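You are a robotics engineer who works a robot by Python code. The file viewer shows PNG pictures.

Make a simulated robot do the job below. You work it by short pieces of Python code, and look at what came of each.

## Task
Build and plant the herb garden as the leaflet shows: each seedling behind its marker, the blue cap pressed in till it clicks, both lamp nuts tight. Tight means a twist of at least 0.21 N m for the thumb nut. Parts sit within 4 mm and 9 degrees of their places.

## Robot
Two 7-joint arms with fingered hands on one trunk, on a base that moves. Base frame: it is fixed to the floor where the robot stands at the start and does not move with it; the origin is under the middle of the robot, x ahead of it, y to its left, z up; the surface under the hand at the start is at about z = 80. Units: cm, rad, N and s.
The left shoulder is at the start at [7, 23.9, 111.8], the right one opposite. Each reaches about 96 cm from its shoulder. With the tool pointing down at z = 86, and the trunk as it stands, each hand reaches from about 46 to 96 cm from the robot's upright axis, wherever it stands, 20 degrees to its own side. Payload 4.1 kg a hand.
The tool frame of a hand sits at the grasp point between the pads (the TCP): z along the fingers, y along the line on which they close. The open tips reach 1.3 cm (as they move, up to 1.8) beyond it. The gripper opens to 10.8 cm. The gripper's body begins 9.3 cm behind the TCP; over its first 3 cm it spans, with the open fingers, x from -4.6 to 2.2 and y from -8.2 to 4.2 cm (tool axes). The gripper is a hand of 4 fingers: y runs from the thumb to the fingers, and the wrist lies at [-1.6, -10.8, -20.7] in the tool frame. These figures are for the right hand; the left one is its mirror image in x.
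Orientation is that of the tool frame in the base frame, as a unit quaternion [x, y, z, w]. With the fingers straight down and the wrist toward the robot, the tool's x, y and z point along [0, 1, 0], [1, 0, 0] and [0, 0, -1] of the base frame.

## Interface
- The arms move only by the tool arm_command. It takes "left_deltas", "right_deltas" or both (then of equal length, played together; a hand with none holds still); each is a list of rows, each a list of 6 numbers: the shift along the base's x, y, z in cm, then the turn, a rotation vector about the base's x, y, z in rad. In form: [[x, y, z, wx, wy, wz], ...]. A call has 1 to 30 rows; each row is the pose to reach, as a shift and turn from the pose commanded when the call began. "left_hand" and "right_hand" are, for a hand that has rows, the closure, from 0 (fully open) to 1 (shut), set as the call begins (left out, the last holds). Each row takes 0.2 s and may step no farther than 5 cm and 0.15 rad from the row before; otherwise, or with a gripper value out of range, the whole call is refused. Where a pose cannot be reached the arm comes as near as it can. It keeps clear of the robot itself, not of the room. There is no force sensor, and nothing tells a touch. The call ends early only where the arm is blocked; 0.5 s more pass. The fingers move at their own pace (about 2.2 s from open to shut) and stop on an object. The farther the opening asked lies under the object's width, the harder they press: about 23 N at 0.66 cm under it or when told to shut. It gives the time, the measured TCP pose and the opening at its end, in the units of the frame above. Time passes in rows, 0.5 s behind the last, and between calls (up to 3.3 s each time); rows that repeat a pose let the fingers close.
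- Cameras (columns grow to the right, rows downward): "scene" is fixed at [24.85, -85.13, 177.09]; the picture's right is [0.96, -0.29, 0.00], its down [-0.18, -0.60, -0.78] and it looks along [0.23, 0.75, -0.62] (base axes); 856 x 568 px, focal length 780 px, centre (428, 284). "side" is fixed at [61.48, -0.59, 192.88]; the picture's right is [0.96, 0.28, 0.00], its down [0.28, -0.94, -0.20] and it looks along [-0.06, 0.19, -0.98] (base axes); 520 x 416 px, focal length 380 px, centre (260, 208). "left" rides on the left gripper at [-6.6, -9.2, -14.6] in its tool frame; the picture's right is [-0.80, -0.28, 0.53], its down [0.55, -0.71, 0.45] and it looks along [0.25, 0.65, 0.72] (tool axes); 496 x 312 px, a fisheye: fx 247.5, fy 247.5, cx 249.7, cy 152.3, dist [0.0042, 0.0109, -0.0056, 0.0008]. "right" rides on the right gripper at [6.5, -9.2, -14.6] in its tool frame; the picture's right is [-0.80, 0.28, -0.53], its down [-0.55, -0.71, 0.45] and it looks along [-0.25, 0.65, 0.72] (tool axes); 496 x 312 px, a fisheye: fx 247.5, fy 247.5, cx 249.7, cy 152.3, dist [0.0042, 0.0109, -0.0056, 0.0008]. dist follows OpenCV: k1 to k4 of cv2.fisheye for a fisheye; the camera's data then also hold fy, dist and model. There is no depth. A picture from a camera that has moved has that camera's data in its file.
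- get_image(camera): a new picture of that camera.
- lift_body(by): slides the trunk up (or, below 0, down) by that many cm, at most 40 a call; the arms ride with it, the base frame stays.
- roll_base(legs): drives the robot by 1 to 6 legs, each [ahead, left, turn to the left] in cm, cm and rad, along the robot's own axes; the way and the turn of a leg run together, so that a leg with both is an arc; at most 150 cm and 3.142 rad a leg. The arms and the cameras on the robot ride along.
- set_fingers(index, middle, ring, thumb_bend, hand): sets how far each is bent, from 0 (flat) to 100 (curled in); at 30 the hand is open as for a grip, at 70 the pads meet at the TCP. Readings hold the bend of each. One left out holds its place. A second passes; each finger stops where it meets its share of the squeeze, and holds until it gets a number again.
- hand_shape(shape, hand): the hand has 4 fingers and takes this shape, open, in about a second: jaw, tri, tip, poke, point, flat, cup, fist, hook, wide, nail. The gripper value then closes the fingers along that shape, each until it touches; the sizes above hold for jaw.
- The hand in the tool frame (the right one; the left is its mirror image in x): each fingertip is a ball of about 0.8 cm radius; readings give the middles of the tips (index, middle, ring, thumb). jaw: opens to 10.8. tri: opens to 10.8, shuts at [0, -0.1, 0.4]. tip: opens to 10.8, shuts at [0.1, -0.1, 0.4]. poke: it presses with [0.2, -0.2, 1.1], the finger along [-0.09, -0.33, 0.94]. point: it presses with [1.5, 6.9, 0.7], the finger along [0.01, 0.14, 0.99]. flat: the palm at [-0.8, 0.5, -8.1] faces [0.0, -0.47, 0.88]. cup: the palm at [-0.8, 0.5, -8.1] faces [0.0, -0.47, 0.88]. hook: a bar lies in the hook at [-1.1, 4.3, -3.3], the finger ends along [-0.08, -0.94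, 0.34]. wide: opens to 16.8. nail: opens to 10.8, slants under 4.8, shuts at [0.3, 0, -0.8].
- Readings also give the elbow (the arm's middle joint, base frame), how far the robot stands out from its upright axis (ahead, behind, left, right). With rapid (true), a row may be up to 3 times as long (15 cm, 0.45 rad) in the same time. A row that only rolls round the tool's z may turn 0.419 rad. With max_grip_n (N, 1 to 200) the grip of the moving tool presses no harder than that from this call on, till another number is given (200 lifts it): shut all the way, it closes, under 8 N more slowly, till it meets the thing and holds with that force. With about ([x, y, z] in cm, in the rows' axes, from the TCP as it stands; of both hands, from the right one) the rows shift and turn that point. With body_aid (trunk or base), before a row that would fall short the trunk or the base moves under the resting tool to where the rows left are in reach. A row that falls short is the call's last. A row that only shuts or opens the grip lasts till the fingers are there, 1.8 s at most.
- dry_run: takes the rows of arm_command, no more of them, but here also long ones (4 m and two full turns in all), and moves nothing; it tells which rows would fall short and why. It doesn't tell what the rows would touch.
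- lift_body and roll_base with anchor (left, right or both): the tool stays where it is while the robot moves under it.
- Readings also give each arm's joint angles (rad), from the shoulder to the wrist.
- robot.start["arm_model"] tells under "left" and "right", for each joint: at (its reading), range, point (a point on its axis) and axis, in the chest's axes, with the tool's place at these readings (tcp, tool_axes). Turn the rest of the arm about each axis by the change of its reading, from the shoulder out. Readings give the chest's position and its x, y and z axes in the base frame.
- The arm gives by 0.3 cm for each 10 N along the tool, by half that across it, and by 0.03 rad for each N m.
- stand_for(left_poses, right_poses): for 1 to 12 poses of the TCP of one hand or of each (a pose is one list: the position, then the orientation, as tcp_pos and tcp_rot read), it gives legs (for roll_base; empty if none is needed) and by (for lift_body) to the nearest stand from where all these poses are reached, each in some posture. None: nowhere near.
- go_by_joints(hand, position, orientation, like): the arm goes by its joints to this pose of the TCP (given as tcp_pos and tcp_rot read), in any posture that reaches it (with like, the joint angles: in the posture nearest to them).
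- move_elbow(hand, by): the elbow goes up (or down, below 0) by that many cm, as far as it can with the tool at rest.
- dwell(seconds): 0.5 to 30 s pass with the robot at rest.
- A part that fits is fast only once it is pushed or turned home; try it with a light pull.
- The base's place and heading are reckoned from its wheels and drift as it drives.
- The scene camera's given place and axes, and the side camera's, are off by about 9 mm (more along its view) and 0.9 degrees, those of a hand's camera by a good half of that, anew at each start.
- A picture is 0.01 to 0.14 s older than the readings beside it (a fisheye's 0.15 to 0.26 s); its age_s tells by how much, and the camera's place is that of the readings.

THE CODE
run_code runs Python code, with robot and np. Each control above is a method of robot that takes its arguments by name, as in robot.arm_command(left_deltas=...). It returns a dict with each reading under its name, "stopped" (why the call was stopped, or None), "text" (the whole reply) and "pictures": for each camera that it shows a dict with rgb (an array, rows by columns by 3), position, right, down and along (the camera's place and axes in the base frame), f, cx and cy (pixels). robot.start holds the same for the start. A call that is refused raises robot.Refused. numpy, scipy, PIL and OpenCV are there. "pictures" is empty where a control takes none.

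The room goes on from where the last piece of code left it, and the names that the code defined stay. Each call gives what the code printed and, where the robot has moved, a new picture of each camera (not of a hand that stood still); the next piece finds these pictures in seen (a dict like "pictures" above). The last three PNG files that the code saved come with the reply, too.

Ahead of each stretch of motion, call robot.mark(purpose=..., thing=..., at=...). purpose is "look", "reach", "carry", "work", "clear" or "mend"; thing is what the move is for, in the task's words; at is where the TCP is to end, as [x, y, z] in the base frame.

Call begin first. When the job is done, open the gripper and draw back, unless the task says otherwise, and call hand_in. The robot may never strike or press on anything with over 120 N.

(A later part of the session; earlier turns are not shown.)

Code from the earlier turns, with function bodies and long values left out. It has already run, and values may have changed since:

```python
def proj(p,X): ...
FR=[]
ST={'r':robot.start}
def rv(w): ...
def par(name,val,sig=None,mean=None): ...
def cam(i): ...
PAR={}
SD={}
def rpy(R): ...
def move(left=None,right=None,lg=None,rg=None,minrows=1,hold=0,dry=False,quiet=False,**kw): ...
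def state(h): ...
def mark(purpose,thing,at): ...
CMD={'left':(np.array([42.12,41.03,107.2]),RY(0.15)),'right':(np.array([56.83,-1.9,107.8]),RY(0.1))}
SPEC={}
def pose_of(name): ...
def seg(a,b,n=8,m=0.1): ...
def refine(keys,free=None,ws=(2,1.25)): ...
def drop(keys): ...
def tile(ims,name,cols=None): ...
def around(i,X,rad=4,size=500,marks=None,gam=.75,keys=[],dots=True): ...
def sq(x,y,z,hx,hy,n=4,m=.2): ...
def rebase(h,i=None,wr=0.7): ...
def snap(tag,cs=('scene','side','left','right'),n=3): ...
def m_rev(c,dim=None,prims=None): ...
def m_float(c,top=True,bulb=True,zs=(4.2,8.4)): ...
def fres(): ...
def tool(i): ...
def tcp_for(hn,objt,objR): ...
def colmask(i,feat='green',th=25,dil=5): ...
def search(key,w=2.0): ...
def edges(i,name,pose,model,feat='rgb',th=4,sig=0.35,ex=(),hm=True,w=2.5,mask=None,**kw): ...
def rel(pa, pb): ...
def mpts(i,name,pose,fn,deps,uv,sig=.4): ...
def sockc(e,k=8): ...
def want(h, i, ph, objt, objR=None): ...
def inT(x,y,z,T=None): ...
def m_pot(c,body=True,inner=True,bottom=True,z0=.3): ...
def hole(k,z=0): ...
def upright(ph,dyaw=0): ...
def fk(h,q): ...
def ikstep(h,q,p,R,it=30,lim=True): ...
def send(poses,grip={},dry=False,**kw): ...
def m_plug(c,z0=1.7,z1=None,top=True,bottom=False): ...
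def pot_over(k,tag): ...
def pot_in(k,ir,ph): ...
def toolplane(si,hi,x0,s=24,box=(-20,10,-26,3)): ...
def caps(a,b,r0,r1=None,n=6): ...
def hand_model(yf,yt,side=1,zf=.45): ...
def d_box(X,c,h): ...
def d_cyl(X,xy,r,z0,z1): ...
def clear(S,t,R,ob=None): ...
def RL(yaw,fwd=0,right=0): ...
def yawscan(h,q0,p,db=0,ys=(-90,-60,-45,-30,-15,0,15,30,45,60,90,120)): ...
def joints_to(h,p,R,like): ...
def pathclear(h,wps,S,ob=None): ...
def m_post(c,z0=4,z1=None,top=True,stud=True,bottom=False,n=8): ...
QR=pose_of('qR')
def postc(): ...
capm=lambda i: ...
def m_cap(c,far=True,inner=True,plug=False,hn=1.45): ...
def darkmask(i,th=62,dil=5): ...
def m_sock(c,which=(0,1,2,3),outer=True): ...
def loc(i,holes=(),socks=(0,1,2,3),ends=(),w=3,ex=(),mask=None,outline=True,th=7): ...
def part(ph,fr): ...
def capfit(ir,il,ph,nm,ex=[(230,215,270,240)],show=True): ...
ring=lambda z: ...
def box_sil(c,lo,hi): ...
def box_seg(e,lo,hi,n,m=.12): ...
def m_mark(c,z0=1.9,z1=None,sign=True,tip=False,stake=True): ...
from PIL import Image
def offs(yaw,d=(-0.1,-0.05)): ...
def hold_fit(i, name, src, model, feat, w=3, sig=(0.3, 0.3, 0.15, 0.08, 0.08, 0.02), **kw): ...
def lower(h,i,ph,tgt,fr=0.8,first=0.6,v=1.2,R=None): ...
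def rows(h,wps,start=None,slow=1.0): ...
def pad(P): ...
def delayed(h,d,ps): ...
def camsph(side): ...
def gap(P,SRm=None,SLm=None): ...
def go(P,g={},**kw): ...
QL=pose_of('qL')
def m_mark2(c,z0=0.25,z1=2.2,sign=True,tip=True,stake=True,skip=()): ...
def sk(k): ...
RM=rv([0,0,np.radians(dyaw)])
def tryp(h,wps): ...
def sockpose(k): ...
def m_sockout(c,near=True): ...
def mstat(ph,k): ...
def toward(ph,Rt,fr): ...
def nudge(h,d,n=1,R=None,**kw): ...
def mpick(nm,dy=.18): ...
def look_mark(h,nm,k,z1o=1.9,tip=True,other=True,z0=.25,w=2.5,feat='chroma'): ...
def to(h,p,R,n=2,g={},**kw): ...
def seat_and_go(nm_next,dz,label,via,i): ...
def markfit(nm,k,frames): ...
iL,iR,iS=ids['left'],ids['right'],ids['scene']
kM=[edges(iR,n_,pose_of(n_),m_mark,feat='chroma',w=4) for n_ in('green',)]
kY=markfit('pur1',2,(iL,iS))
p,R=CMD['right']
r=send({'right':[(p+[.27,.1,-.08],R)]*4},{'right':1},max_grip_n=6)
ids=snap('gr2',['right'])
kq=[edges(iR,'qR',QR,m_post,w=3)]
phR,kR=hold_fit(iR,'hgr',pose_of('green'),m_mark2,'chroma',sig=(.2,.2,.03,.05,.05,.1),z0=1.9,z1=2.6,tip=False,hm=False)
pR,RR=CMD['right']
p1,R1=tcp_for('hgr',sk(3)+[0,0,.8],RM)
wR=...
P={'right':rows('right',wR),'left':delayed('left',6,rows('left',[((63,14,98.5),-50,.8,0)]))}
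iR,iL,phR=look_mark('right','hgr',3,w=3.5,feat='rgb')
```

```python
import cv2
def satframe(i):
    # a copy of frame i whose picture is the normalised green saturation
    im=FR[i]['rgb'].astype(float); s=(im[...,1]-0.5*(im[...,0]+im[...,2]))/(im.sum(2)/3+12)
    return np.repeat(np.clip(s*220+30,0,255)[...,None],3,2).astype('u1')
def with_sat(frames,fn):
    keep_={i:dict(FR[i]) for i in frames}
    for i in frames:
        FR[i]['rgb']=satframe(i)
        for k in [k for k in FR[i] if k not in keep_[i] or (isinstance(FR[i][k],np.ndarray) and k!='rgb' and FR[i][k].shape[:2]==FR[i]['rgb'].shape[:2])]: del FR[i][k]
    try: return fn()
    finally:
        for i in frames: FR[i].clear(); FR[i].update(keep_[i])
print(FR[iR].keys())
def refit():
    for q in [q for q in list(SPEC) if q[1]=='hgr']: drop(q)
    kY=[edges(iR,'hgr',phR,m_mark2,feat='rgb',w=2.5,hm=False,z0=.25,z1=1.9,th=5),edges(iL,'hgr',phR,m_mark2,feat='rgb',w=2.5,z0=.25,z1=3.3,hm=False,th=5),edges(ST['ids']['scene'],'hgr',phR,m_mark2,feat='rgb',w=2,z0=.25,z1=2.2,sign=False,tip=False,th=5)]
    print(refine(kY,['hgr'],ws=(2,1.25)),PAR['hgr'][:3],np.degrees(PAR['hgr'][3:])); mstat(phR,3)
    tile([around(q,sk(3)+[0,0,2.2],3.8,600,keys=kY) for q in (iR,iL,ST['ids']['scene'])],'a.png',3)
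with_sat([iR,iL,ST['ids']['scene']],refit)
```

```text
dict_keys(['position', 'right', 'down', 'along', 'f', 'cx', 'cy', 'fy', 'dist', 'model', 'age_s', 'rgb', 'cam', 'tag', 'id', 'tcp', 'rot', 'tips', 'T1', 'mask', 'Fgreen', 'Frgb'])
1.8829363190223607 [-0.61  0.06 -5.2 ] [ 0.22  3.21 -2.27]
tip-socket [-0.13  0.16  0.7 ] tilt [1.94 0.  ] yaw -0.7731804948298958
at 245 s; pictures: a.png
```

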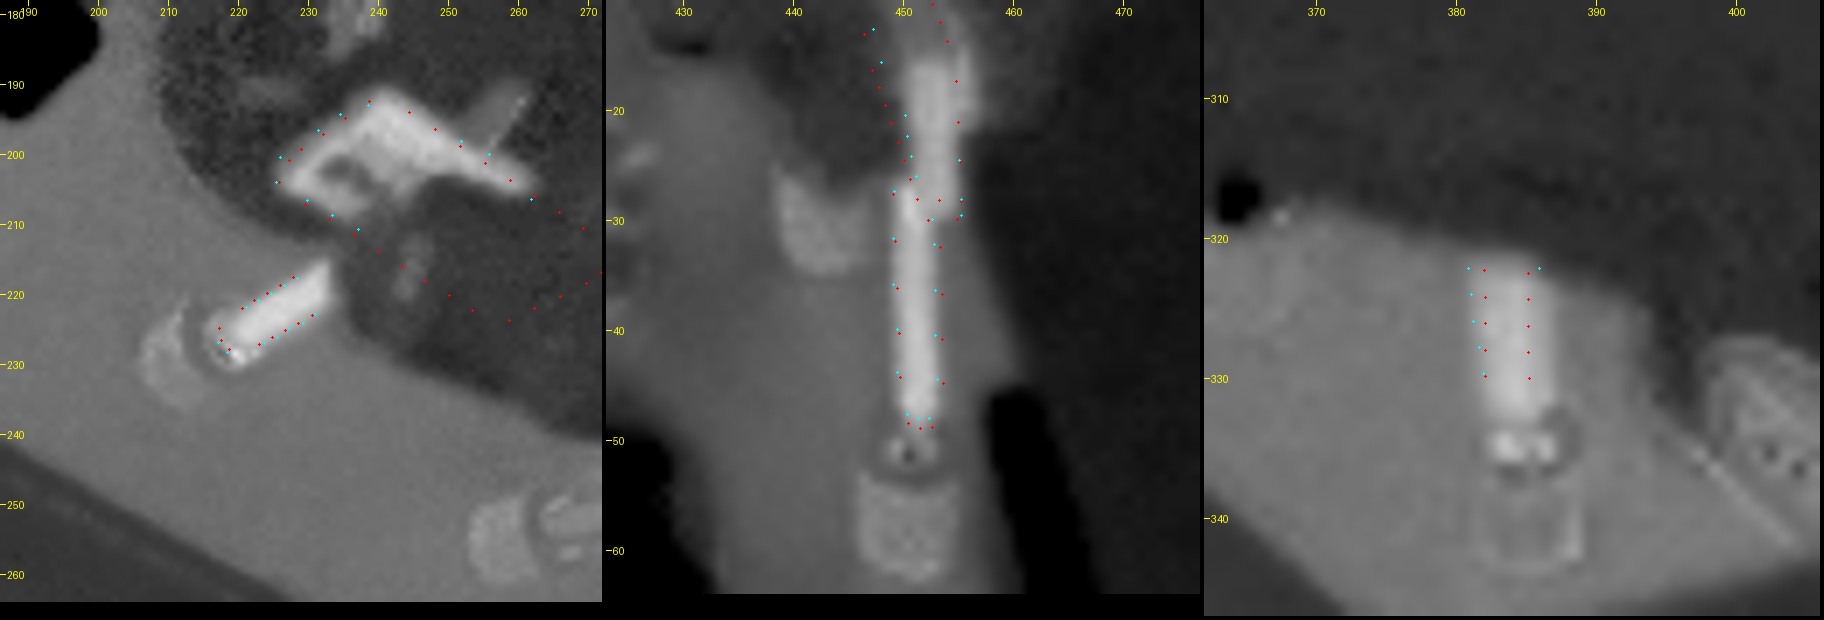

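```python
p,R=want('right',iR,phR,sk(3)+[-.04,0,.25],toward(phR,RM,0.8))
mark('carry','green (parsley) marker into socket 3',p-[0,0,1.6])
to('right',p,R)
par('hgr',PAR['hgr'].copy(),[.05,.05,.03,.01,.01,.02])
iR,iL,phR=look_mark('right','hgr',3,w=1.5,feat='rgb')
Image.open('a.png').save('b.png')
par('hgr',PAR['hgr'].copy(),[.3,.3,.03,.05,.05,.1])
with_sat([iR,iL,ST['ids']['scene']],refit)
```

```text
right at [45.97 -9.19 95.14] rpy [-0.1  -3.05  1.26] err [ 0.11 -0.01 -0.28] [-0.02 -0.11  0.  ] open 0.18 bend [70.0, 70.0, 100.0, 69.0] t 245.8
hgr {'scene': 216, 'right': 217, 'left': 218}
loc 217 right rms 0.67 tool [45.96 -9.18 95.32] corr [0.07 0.01 0.15] sd [0.02 0.03 0.02]
loc 218 left rms 0.87 tool [62.99 13.92 98.3 ] corr [ 0.05 -0.07  0.05] sd [0.02 0.02 0.05]
1.8124721283123675 [-0.57  0.11 -5.14] [ 0.45  2.88 -1.57]
tip-socket [-0.05 -0.03  0.44] tilt [-0.17 -0.38] yaw 0.5028176941867994
1.8281832335753605 [-0.58  0.11 -5.13] [ 0.38  2.82 -1.26]
tip-socket [-0.07 -0.03  0.45] tilt [-0.23 -0.3 ] yaw 0.8079259317439017
at 246 s; pictures: scene, right, side, b.png, a.png
```

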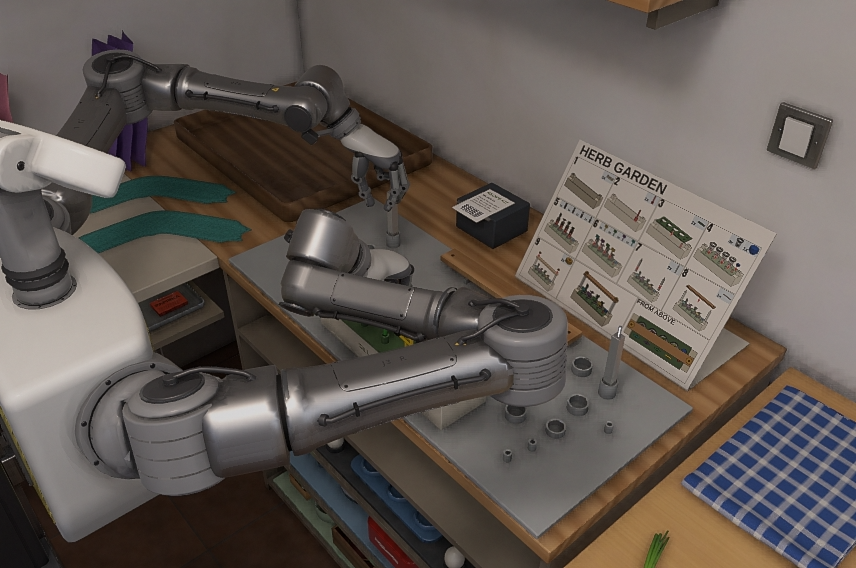

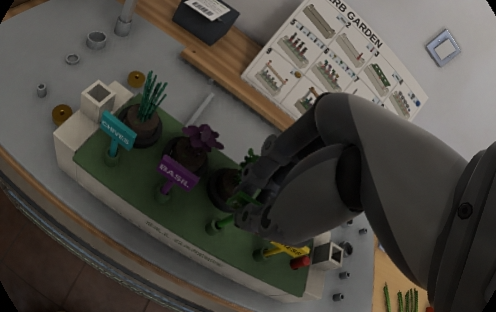

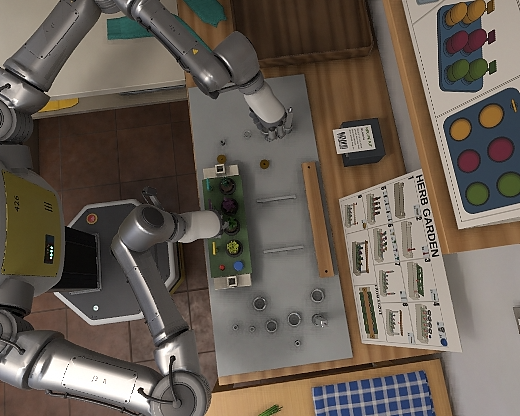

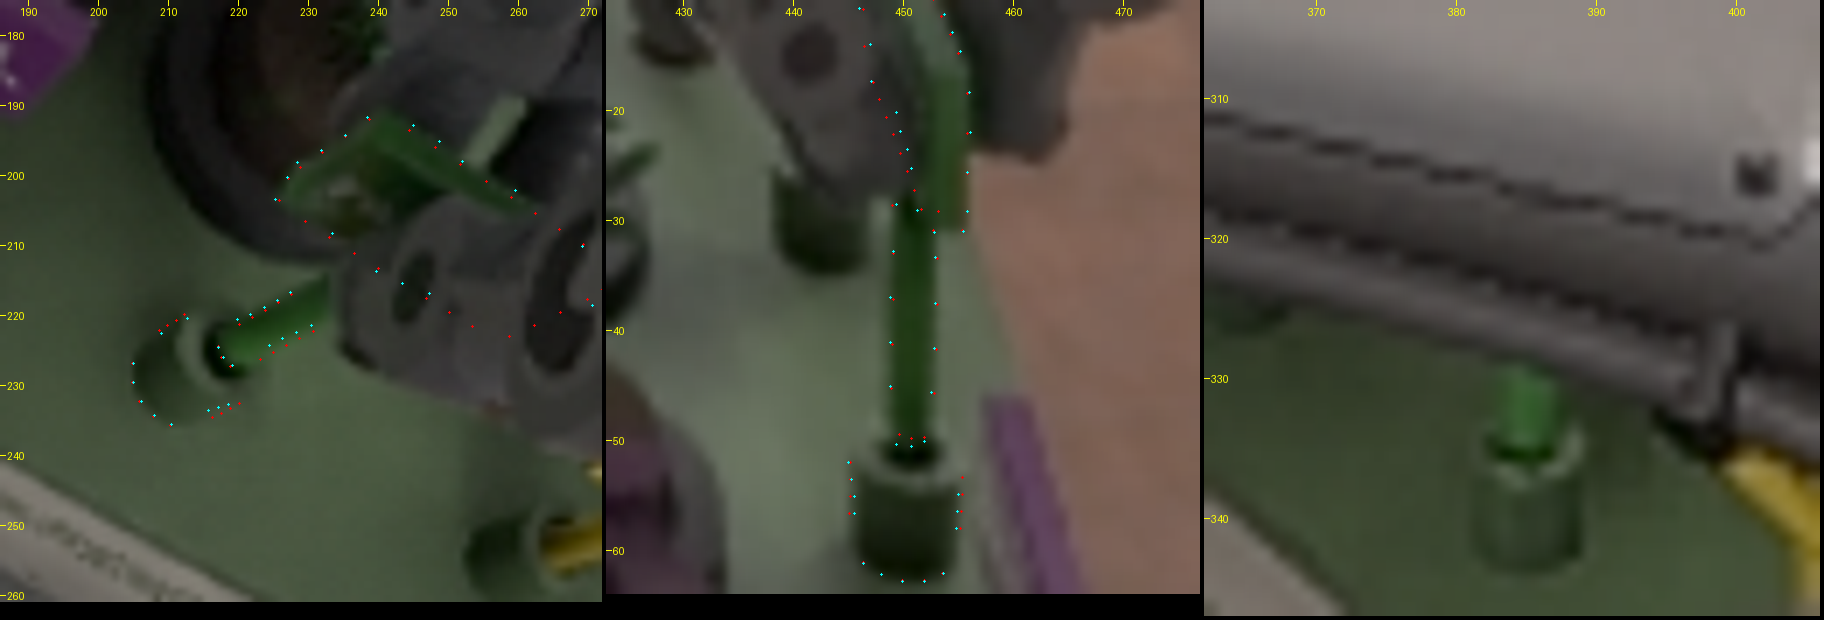

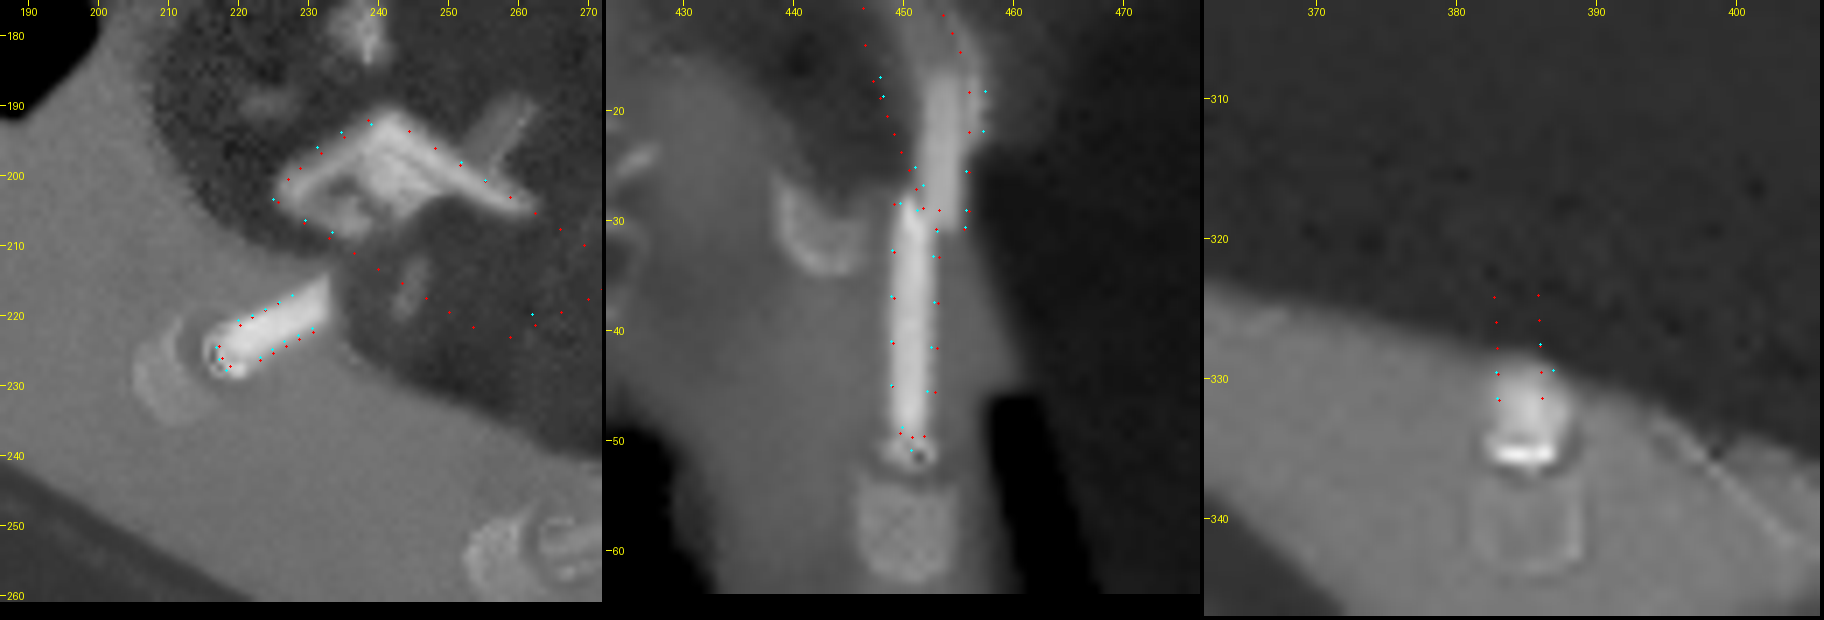

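```python
p,R=CMD['right']; d=np.array([0,0.02,0])
send({'right':[(p+d+[0,0,-.25],R),(p+d+[0,0,-.6],R),(p+d+[0,0,-1.0],R)]}); state('right')
par('hgr',PAR['hgr'].copy(),[.1,.1,.3,.02,.02,.04])
iR,iL,phR=look_mark('right','hgr',3,tip=False,z0=1.0,w=2,feat='rgb')
```

```text
right at [45.85 -9.15 94.2 ] rpy [-0.1  -3.05  1.26] err [-0.02  0.02 -0.22] [-0.02 -0.11  0.  ] open 0.19 bend [70.0, 70.0, 100.0, 68.0] t 246.9
hgr {'scene': 219, 'right': 220, 'left': 221}
loc 220 right rms 0.71 tool [46.01 -9.22 94.26] corr [ 0.12 -0.01 -0.01] sd [0.01 0.03 0.02]
loc 221 left rms 0.82 tool [62.99 13.92 98.27] corr [ 0.04 -0.07  0.04] sd [0.02 0.02 0.05]
1.8629808714444174 [-0.6   0.13 -5.09] [ 0.28  3.05 -0.11]
tip-socket [-0.03  0.   -0.6 ] tilt [0.02 0.03] yaw 1.8440101665358997
at 247 s; pictures: scene, right, side, a.png
```

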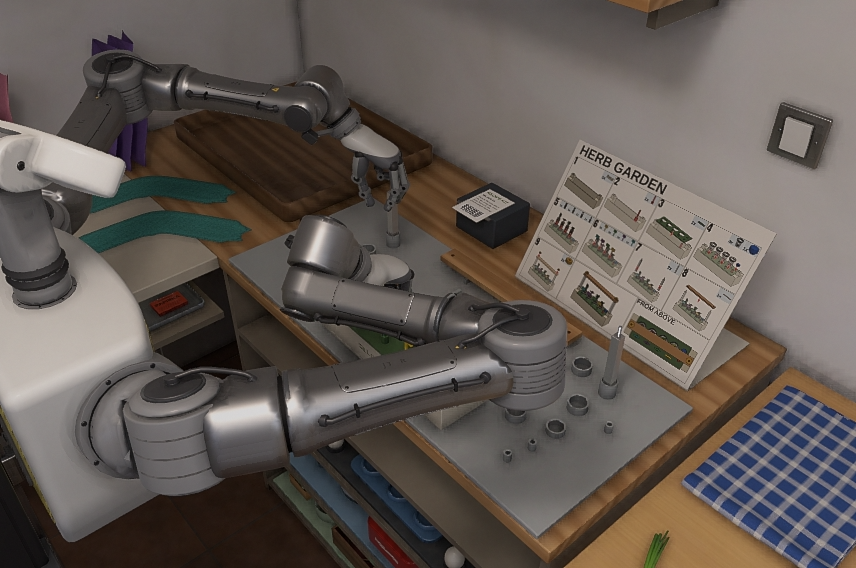

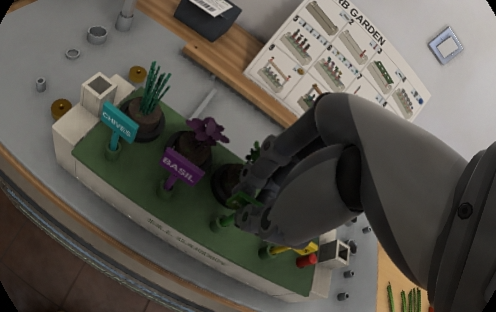

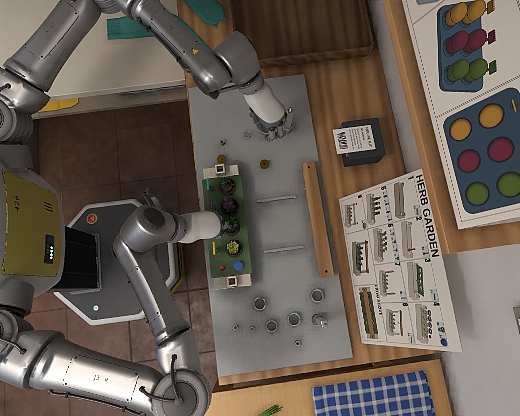

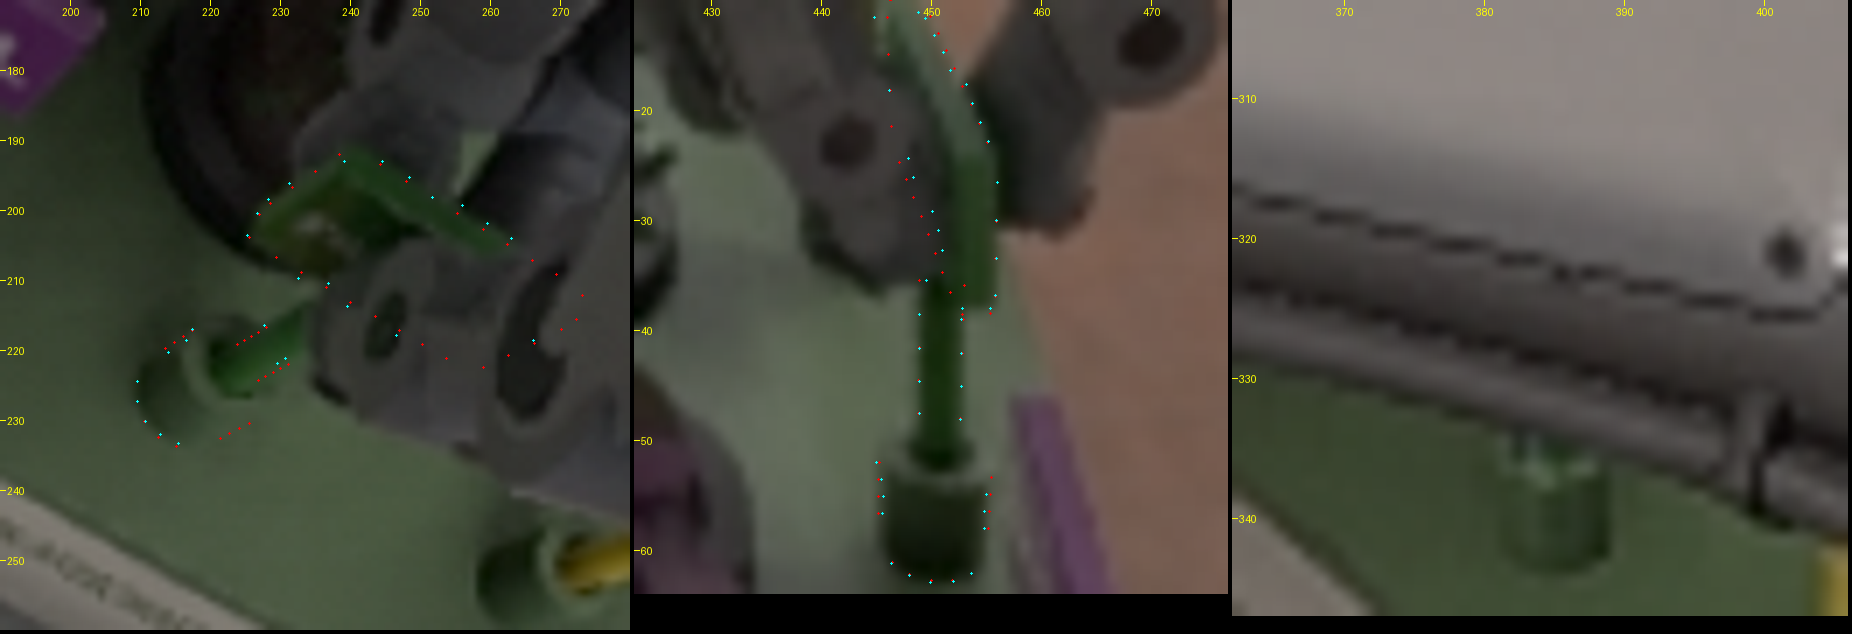

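```python
kQ=[edges(iL,'qL',QL,m_post,w=3),edges(156,'qL',QL,m_post,w=3),edges(152,'qL',QL,m_post,w=3),edges(164,'qL',QL,m_post,w=2),edges(209,'qL',QL,m_post,w=2,z1=8,top=False,stud=False)]
print(refine(kQ,['qL'])); print(PAR['qL'][:3],np.degrees(PAR['qL'][3:]),SD['qL'][:3],np.degrees(SD['qL'][3:]))
print(PAR['qR'][:3],np.degrees(PAR['qR'][3:]))
qc=PAR['qL'][:3]+[0,0,7.5]
tile([around(iL,qc,8,600,keys=kQ),around(152,qc,8,600,keys=kQ),around(iL,sockc(1,0) if False else inT(0,15.6,9.9),3,600)],'a.png',3)
```

```text
1.4885728847742672
[71.15 20.83 81.06] [-0.03  0.06  2.65] [0.05 0.03 0.01] [0.15 0.23 0.7 ]
[ 71.02 -37.38  81.3 ] [-0.15  0.32  0.01]
at 247 s; pictures: a.png
```

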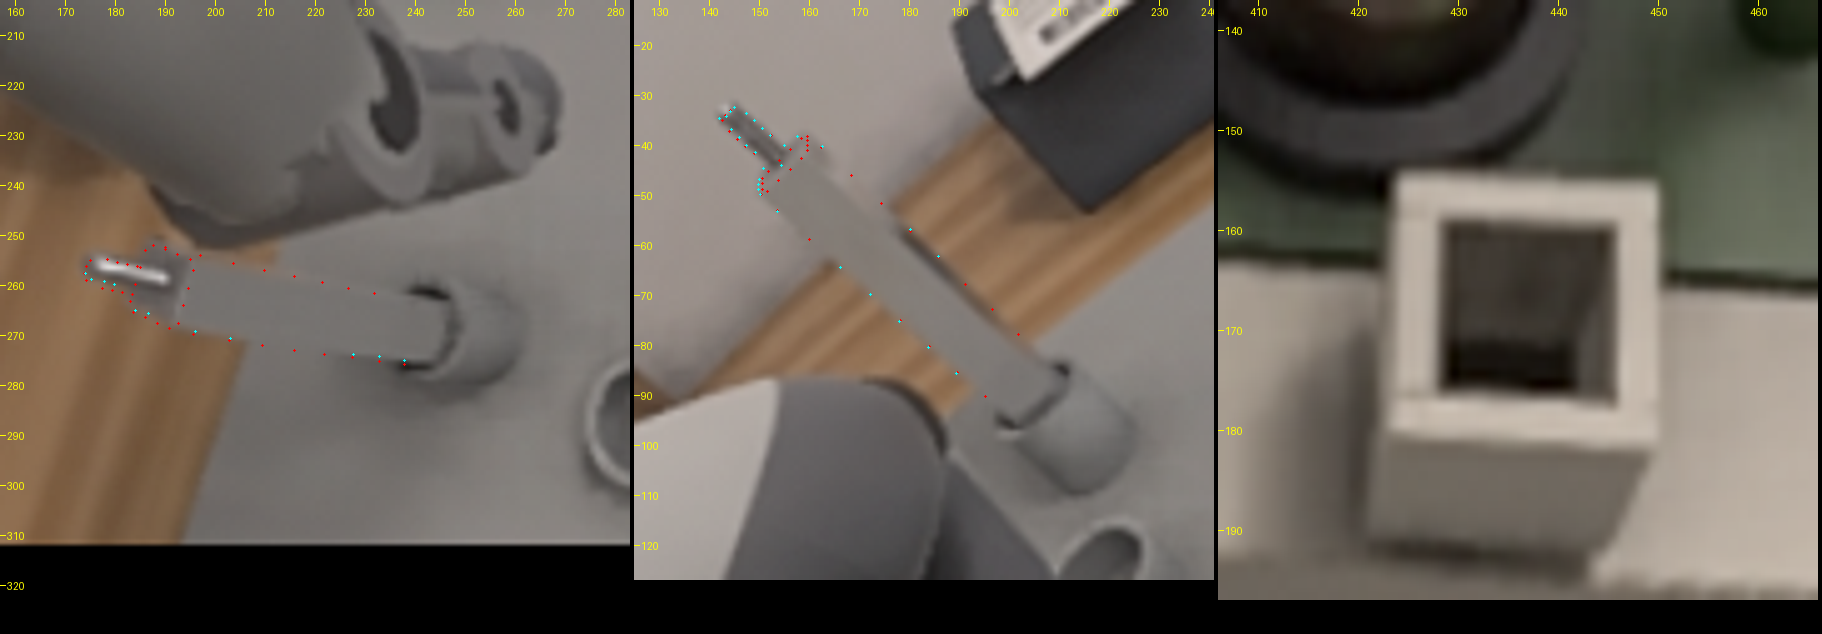

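```python
p,R=CMD['right']; dz=.92
mark('carry','green (parsley) marker into socket 3',p-[0,0,dz])
send({'right':[(p+[0,0,-dz*.5],R),(p+[0,0,-dz],R)]}); state('right')
CMD['right']=(tool(iR)[0]+[0,0,-dz+.05],R); p=CMD['right'][0]; rebase('left',iL)
qR_=QR()[0]+QR()[1]@[0,0,9]; qL_=QL()[0]+QL()[1]@[0,0,9]
gR=np.array([qR_[0]+.1,qR_[1],90.55]); gL=np.array([qL_[0],qL_[1]-.1,90.35])
wR=[(p+[-.3,0,4.7],R,1.8,1.2),((58,-24,100),0,4.4,3.0),(gR+[-.8,.6,9.3],0,4.0,1.2),(gR+[0,0,7.6],0,1.5,0)]
wL=[(gL+[-.8,-.5,8.8],-86,1.6,1.0),(gL+[0,0,7.6],-88.5,1.0,0)]
P={'right':delayed('right',1,rows('right',wR)),'left':delayed('left',3,rows('left',wL))}
print(np.round([p for p,_ in P['right']],1)[-6:],np.round([p for p,_ in P['left']],1)[-6:])
mark('reach','two square posts',gR)
go(P,{'right':1-2.1/10.8},max_grip_n=9); FILLED=[1,2,3,4]
ids=snap('po1',['scene','side','left','right']); iL,iR,iS=ids['left'],ids['right'],ids['scene']
kqR=[edges(iR,'qR',QR,m_post,w=3.5)]; kqL=[edges(iL,'qL',QL,m_post,w=3.5)]
print(refine(kqR,['f%d'%iR],ws=(3,2,1.25)),tool(iR)[0],gR); print(refine(kqL,['f%d'%iL],ws=(3,2,1.25)),tool(iL)[0],gL)
kY=markfit('gre1',3,(iS,))
tile([around(iR,PAR['qR'][:3]+[0,0,8],8,600,keys=kqR),around(iL,PAR['qL'][:3]+[0,0,8],8,600,keys=kqL),around(iS,np.array([48,-6,91.]),14,600),around(ids['side'],np.array([48,-6,91.]),14,600)],'a.png',2)
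```

```text
right at [45.95 -9.16 93.6 ] rpy [-0.14 -3.21  1.26] err [0.08 0.01 0.1 ] [-0.05 -0.27  0.  ] open 0.18 bend [70.0, 70.0, 100.0, 68.0] t 247.8
rebase left [ 0.   -0.07 -0.2 ] [-0.06  0.22 -0.19]
[[ 63.7 -29.9  99.9]
 [ 66.4 -32.7  99.9]
 [ 68.6 -34.9  99.9]
 [ 70.  -36.3  99.8]
 [ 70.9 -37.1  98.8]
 [ 71.2 -37.4  98.1]] [[68.5 18.6 98.9]
 [69.1 19.1 99. ]
 [69.6 19.6 99.1]
 [70.2 20.1 99.1]
 [70.8 20.5 98.5]
 [71.2 20.7 97.9]]
18 rows
right at [ 71.   -37.39  98.13] rpy [-0.1  -0.06 -0.08] err [-0.17 -0.03 -0.02] [-0.1  -0.06 -0.08] open 2.12 bend [62.0, 62.0, 95.0, 62.0] t 253.6
left at [70.99 20.84 97.81] rpy [  0.04  -0.36 -88.59] err [-0.16  0.1  -0.14] [-0.36 -0.05 -0.09] open 1.94 bend [63.0, 62.0, 95.0, 63.0] t 253.6
po1 {'scene': 222, 'side': 223, 'left': 224, 'right': 225}
1.2136556841250465 [ 71.02 -37.42  98.28] [ 71.17 -37.36  90.55]
1.7981854040692093 [71.22 20.9  97.91] [71.16 20.73 90.35]
gre1 0.42655207723317645 [-0.05  0.   -0.06] [-2.11  1.86  2.83]
at 254 s; pictures: scene, right, left, side, a.png
```

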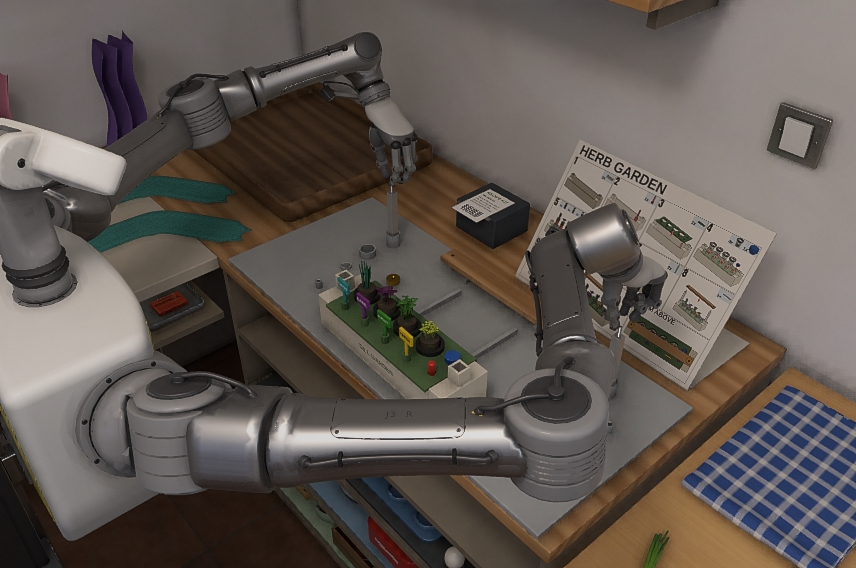

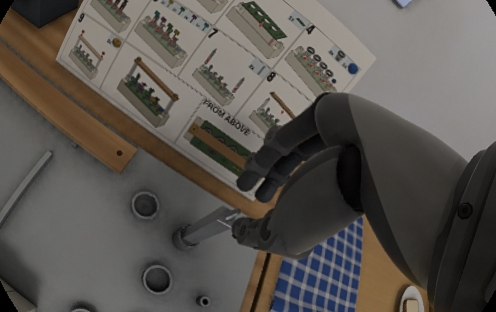

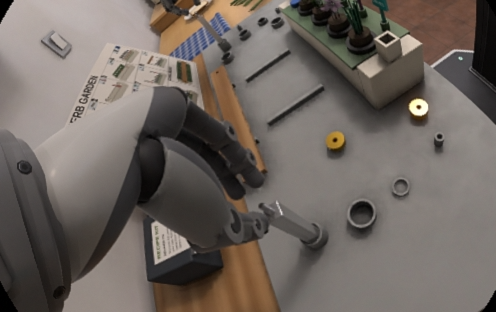

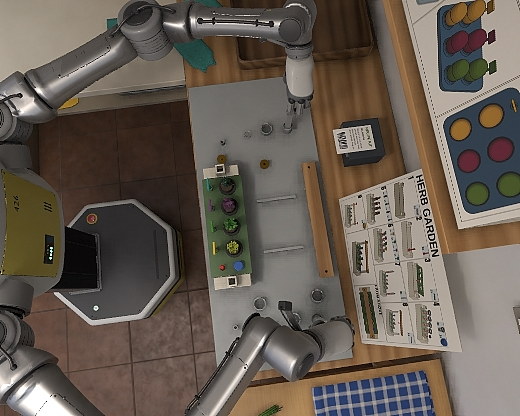

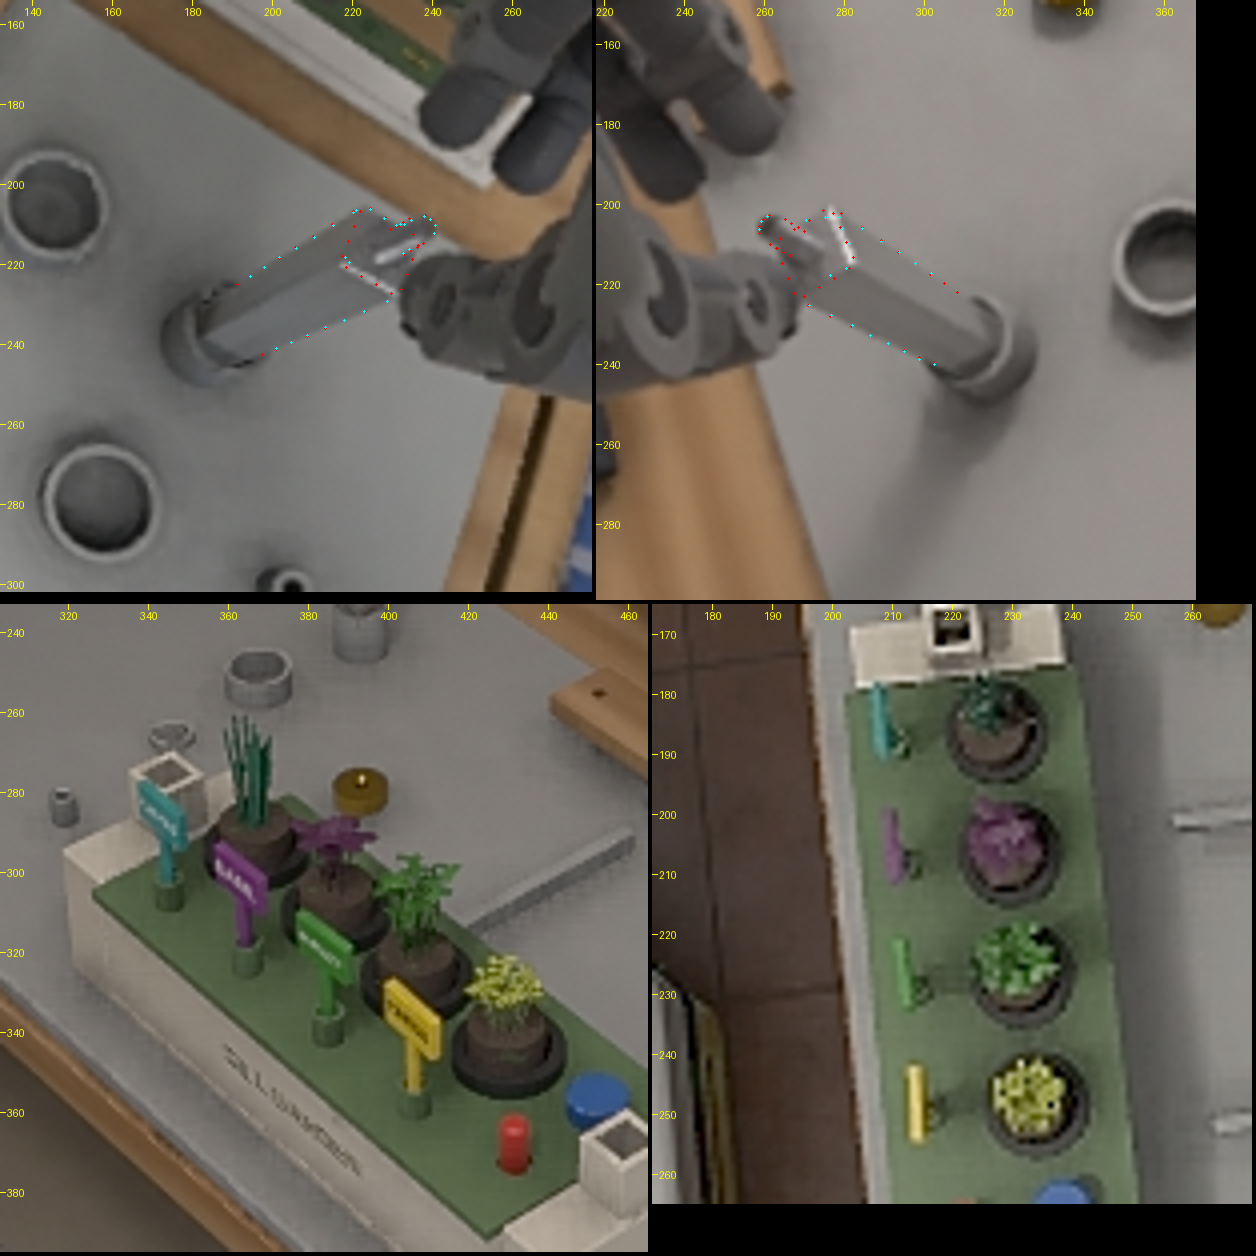

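```python
kdL=loc(iL,socks=(),ends=(1,),mask=darkmask(iL))
print(refine(kqL+kdL,['f%d'%iL,'qL'],ws=(2,1.25)),tool(iL)[0],PAR['qL'][:3],np.degrees(PAR['qL'][3:]))
rebase('right',iR); rebase('left',iL)
qL_=QL()[0]+QL()[1]@[0,0,9]; gL=np.array([qL_[0],qL_[1]-.1,90.35]); yL=-90+np.degrees(PAR['qL'][5])*.7
move(right=[(gR+[0,0,5.5],0,1.0,1.0),(gR,0,1.6,0)],left=[(gL+[0,0,5.5],yL,1.0,1.0),(gL,yL,1.6,0)],rg=1-3.3/10.8,lg=1-3.3/10.8,max_grip_n=14)
ids=snap('po2',['left','right']); iL,iR=ids['left'],ids['right']
kqR=[edges(iR,'qR',QR,m_post,w=3.5,top=False,stud=False,z0=3.5,z1=9)]; kqL=[edges(iL,'qL',QL,m_post,w=3.5,top=False,stud=False,z0=3.5,z1=9)]
print(refine(kqR,['f%d'%iR],ws=(3,2,1.25)),tool(iR)[0],gR); print(refine(kqL,['f%d'%iL],ws=(3,2,1.25)),tool(iL)[0],gL)
print(ST['r']['right_fingertips'],ST['r']['left_fingertips'])
tile([around(iR,PAR['qR'][:3]+[0,0,9],6,700,keys=kqR),around(iL,PAR['qL'][:3]+[0,0,9],6,700,keys=kqL)],'a.png',2)
```

```text
loc 224 left rms 1.25 tool [71.26 20.86 97.83] corr [0.21 0.01 0.03] sd [0.02 0.02 0.04]
1.4260447744479439 [71.26 20.84 97.82] [71.14 20.83 81.07] [-0.02  0.09  3.27]
rebase right [-0.15 -0.06  0.13] [-0.13  0.03 -0.04]
rebase left [ 0.1   0.1  -0.13] [-0.38 -0.06 -0.12]
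7 rows
left at [71.06 20.79 90.43] rpy [  0.16   0.2  -87.51] err [-0.1   0.05  0.08] [ 0.2  -0.16  0.2 ] open 3.06 bend [58.0, 58.0, 95.0, 58.0] t 255.4
right at [ 71.19 -37.26  90.4 ] rpy [-0.16  0.03 -0.08] err [ 0.02  0.1  -0.15] [-0.16  0.03 -0.08] open 3.17 bend [58.0, 58.0, 95.0, 58.0] t 255.4
po2 {'left': 226, 'right': 227}
0.9641892567652561 [ 71.27 -37.34  90.36] [ 71.17 -37.36  90.55]
0.41814917883839753 [71.06 20.82 90.42] [71.15 20.73 90.35]
[[1.01, 2.38, 0.41], [-0.89, 2.38, 0.39], [-2.69, -0.88, -6.05], [-0.15, -2.41, 0.35]] [[-0.94, 2.41, 0.35], [1.04, 2.41, 0.56], [2.69, -0.76, -6.03], [0.21, -2.46, 0.36]]
at 255 s; pictures: scene, right, left, side, a.png
```

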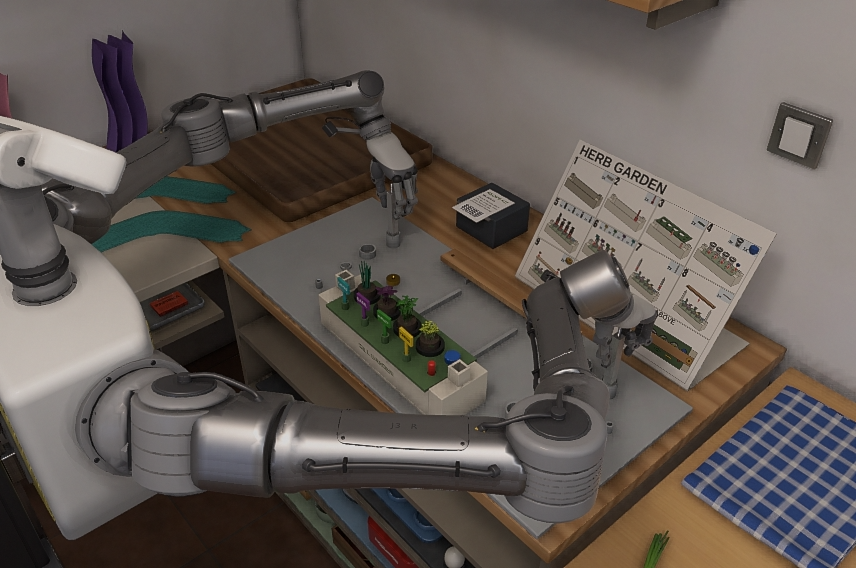

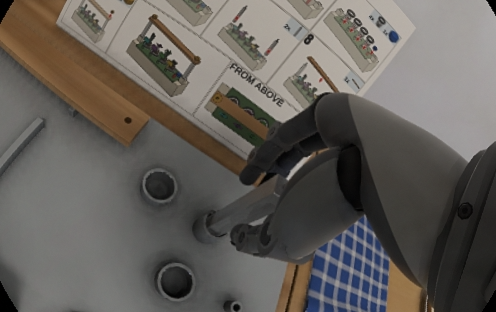

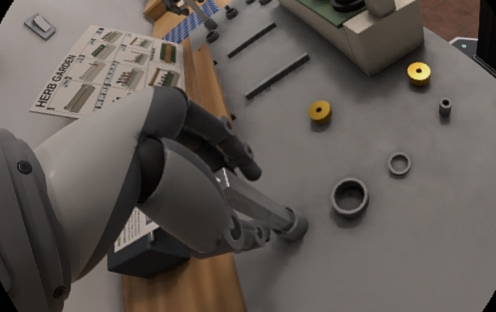

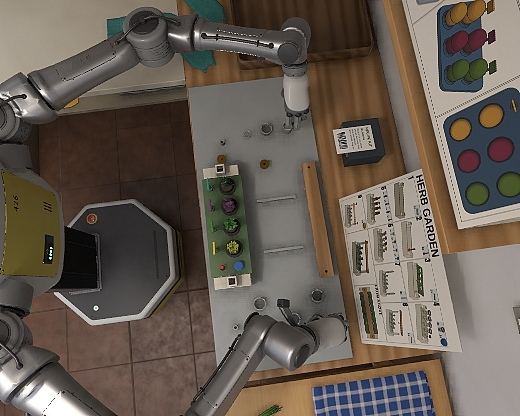

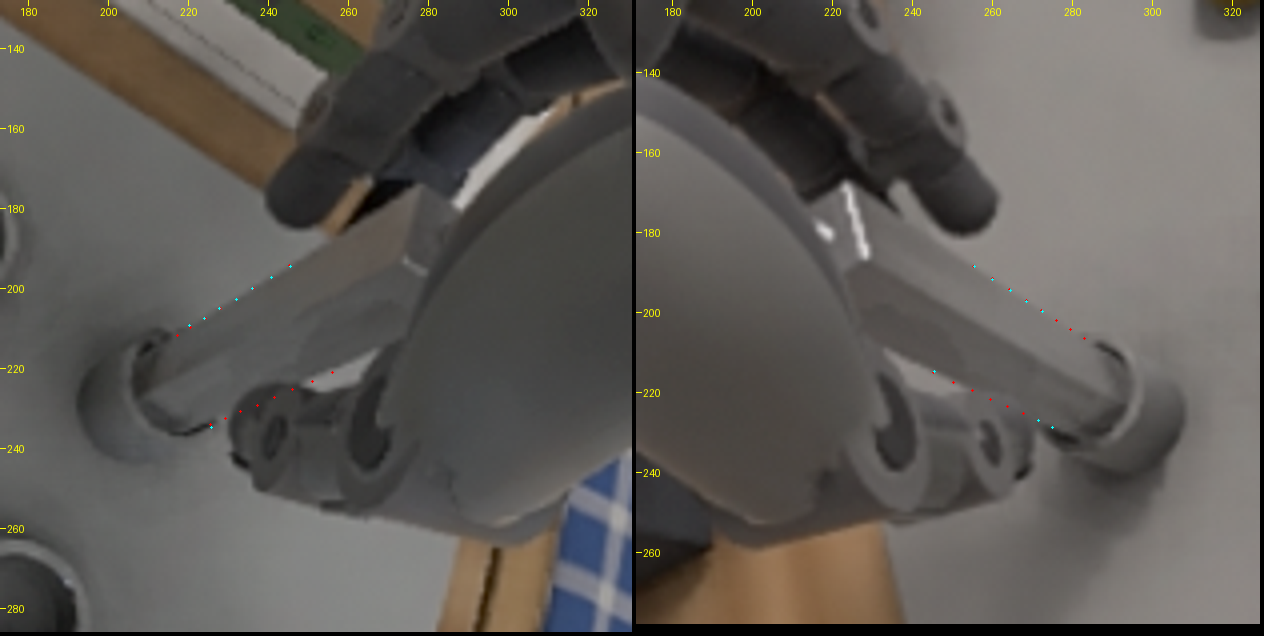

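```python
kqR2=[edges(iR,'qR',QR,m_post,w=1,top=True,stud=False,z0=3.2,hm=False,n=16)]
def stretch(im,lo=1,hi=99):
    a=np.asarray(im).astype(float); return a
im=FR[iR]['rgb'][150:260,185:305].astype(float); im=np.clip((im-25)/(125-25),0,1)*255
I=Image.fromarray(im.astype('u1')).resize((120*9,110*9),Image.BICUBIC)
from PIL import ImageDraw
d=ImageDraw.Draw(I); t,R=QR(); a,Hb,rs,Ht=PAR['qdim']
for x,y in [(1,1),(-1,1),(-1,-1),(1,-1)]:
    for z in np.arange(3,Hb+.01,.7):
        uv=proj(cam(iR),t+R@np.array([x*a,y*a,z])); uv=np.ravel(uv); X=(uv[0]+.5-185)*9; Y=(uv[1]+.5-150)*9; d.ellipse([X-2,Y-2,X+2,Y+2],fill=(255,0,0))
I.save('a.png')
```

```text
at 255 s; pictures: a.png
```

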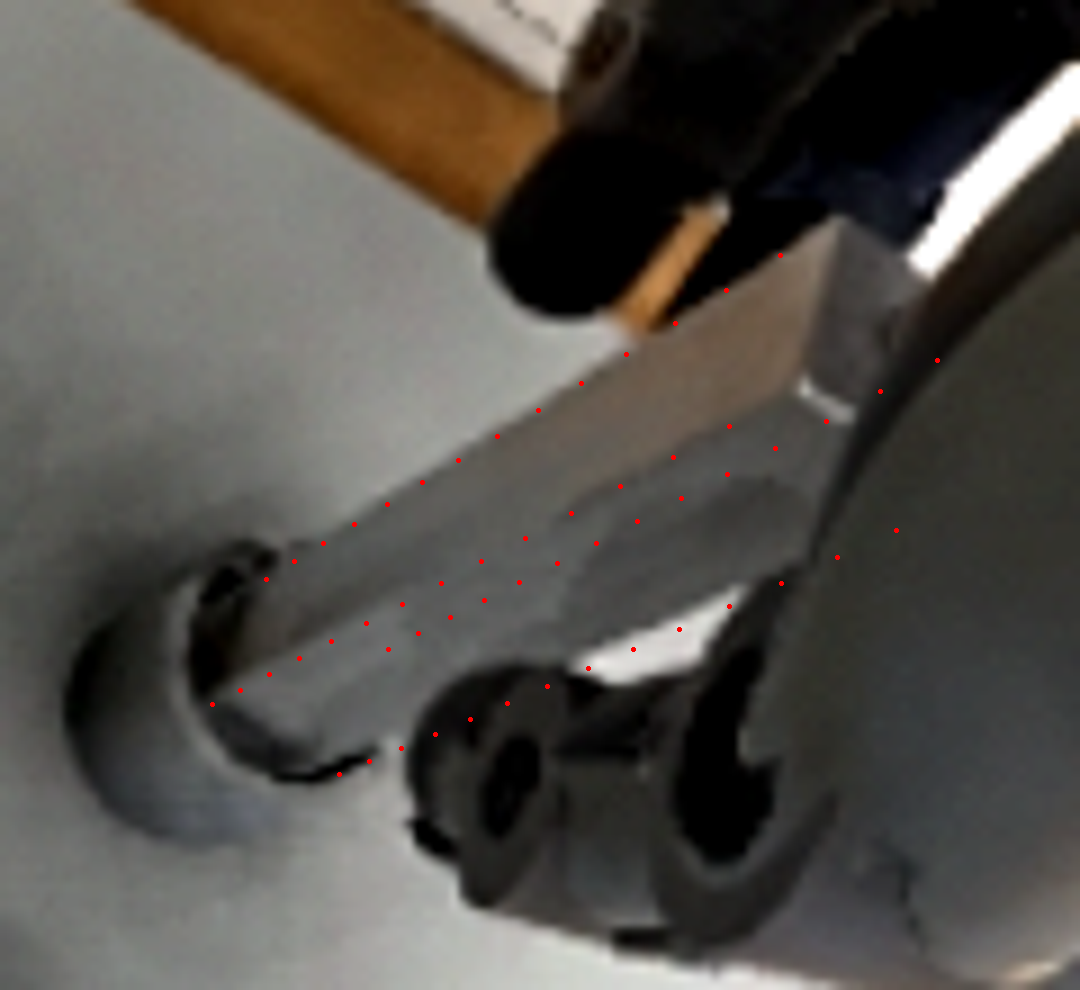

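```python
r=send({'right':[(CMD['right'][0]+[-.06,0,0],CMD['right'][1])]*3,'left':[(CMD['left'][0]+[.07,-.08,0],CMD['left'][1])]*3},{'right':1,'left':1},max_grip_n=14)
state('right'); state('left'); print(r['right_fingertips'],r['left_fingertips'])
ids=snap('po3',['left','right']); iL,iR=ids['left'],ids['right']
def m_post2(c,z0=.3,z1=8,n=10,bottom=True,mid=True,top=False):
    a0=PAR['qdim'][0]; C=[(1,1),(-1,1),(-1,-1),(1,-1)]; an=np.array([np.arctan2(y*a0-c[1],x*a0-c[0]) for x,y in C]); m=np.arctan2(-c[1],-c[0]); an=(an-m+np.pi)%(2*np.pi)-np.pi
    sil=[C[an.argmin()],C[an.argmax()]]; sx,sy=np.sign(c[0]),np.sign(c[1])
    if mid and min(abs(c[0]),abs(c[1]))>a0+2: sil.append((sx,sy))
    def f():
        a,Hb,rs,Ht=PAR['qdim']; o=[seg((x*a,y*a,z0),(x*a,y*a,z1),n,.04) for x,y in sil]
        for z,on in((0,bottom),(Hb,top)):
            if on:
                if abs(c[0])>a0+2: o.append(seg((sx*a,-a,z),(sx*a,a,z),5,.15))
                if abs(c[1])>a0+2: o.append(seg((-a,sy*a,z),(a,sy*a,z),5,.15))
        return o
    return f,['qdim']
phR,kR=hold_fit(iR,'hqR',QR,m_post2,'rgb',sig=(.2,.2,.03,.03,.03,.1),z0=3.4,z1=12.4,n=16,bottom=False,top=True,th=3)
phL,kL=hold_fit(iL,'hqL',QL,m_post2,'rgb',sig=(.2,.2,.03,.03,.03,.1),z0=3.4,z1=12.4,n=16,bottom=False,top=True,th=3)
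tile([around(iR,PAR['qR'][:3]+[0,0,9],5,700,keys=kR),around(iL,PAR['qL'][:3]+[0,0,9],5,700,keys=kL)],'a.png',2)
```

```text
right at [ 71.14 -37.25  90.48] rpy [-0.1  -0.06 -0.08] err [ 0.03  0.11 -0.07] [-0.1  -0.06 -0.08] open 1.2 bend [66.0, 66.0, 95.0, 64.0] t 256.5
left at [71.13 20.65 90.46] rpy [  0.16   0.2  -87.76] err [-0.1  -0.01  0.11] [ 0.2  -0.16 -0.05] open 1.19 bend [65.0, 65.0, 95.0, 65.0] t 256.5
[[0.97, 1.24, 0.42], [-0.9, 1.19, 0.51], [-2.69, -0.88, -6.05], [-0.12, -1.76, 0.3]] [[-0.87, 1.43, 0.4], [0.88, 1.36, 0.5], [2.69, -0.76, -6.03], [-0.01, -1.66, 0.41]]
po3 {'left': 228, 'right': 229}
init check [-0.  0. -0.]
hqR rms 1.01 [-0.21  0.03 -9.16] [ 0.23 -0.52  0.21] sd [0.11 0.09 0.03] [0.86 1.17 0.74]
init check [0. 0. 0.]
hqL rms 0.22 [-0.02  0.09 -9.41] [-0.54  0.54 89.8 ] sd [0.12 0.09 0.03] [0.79 1.25 0.71]
at 256 s; pictures: scene, right, left, side, a.png
```

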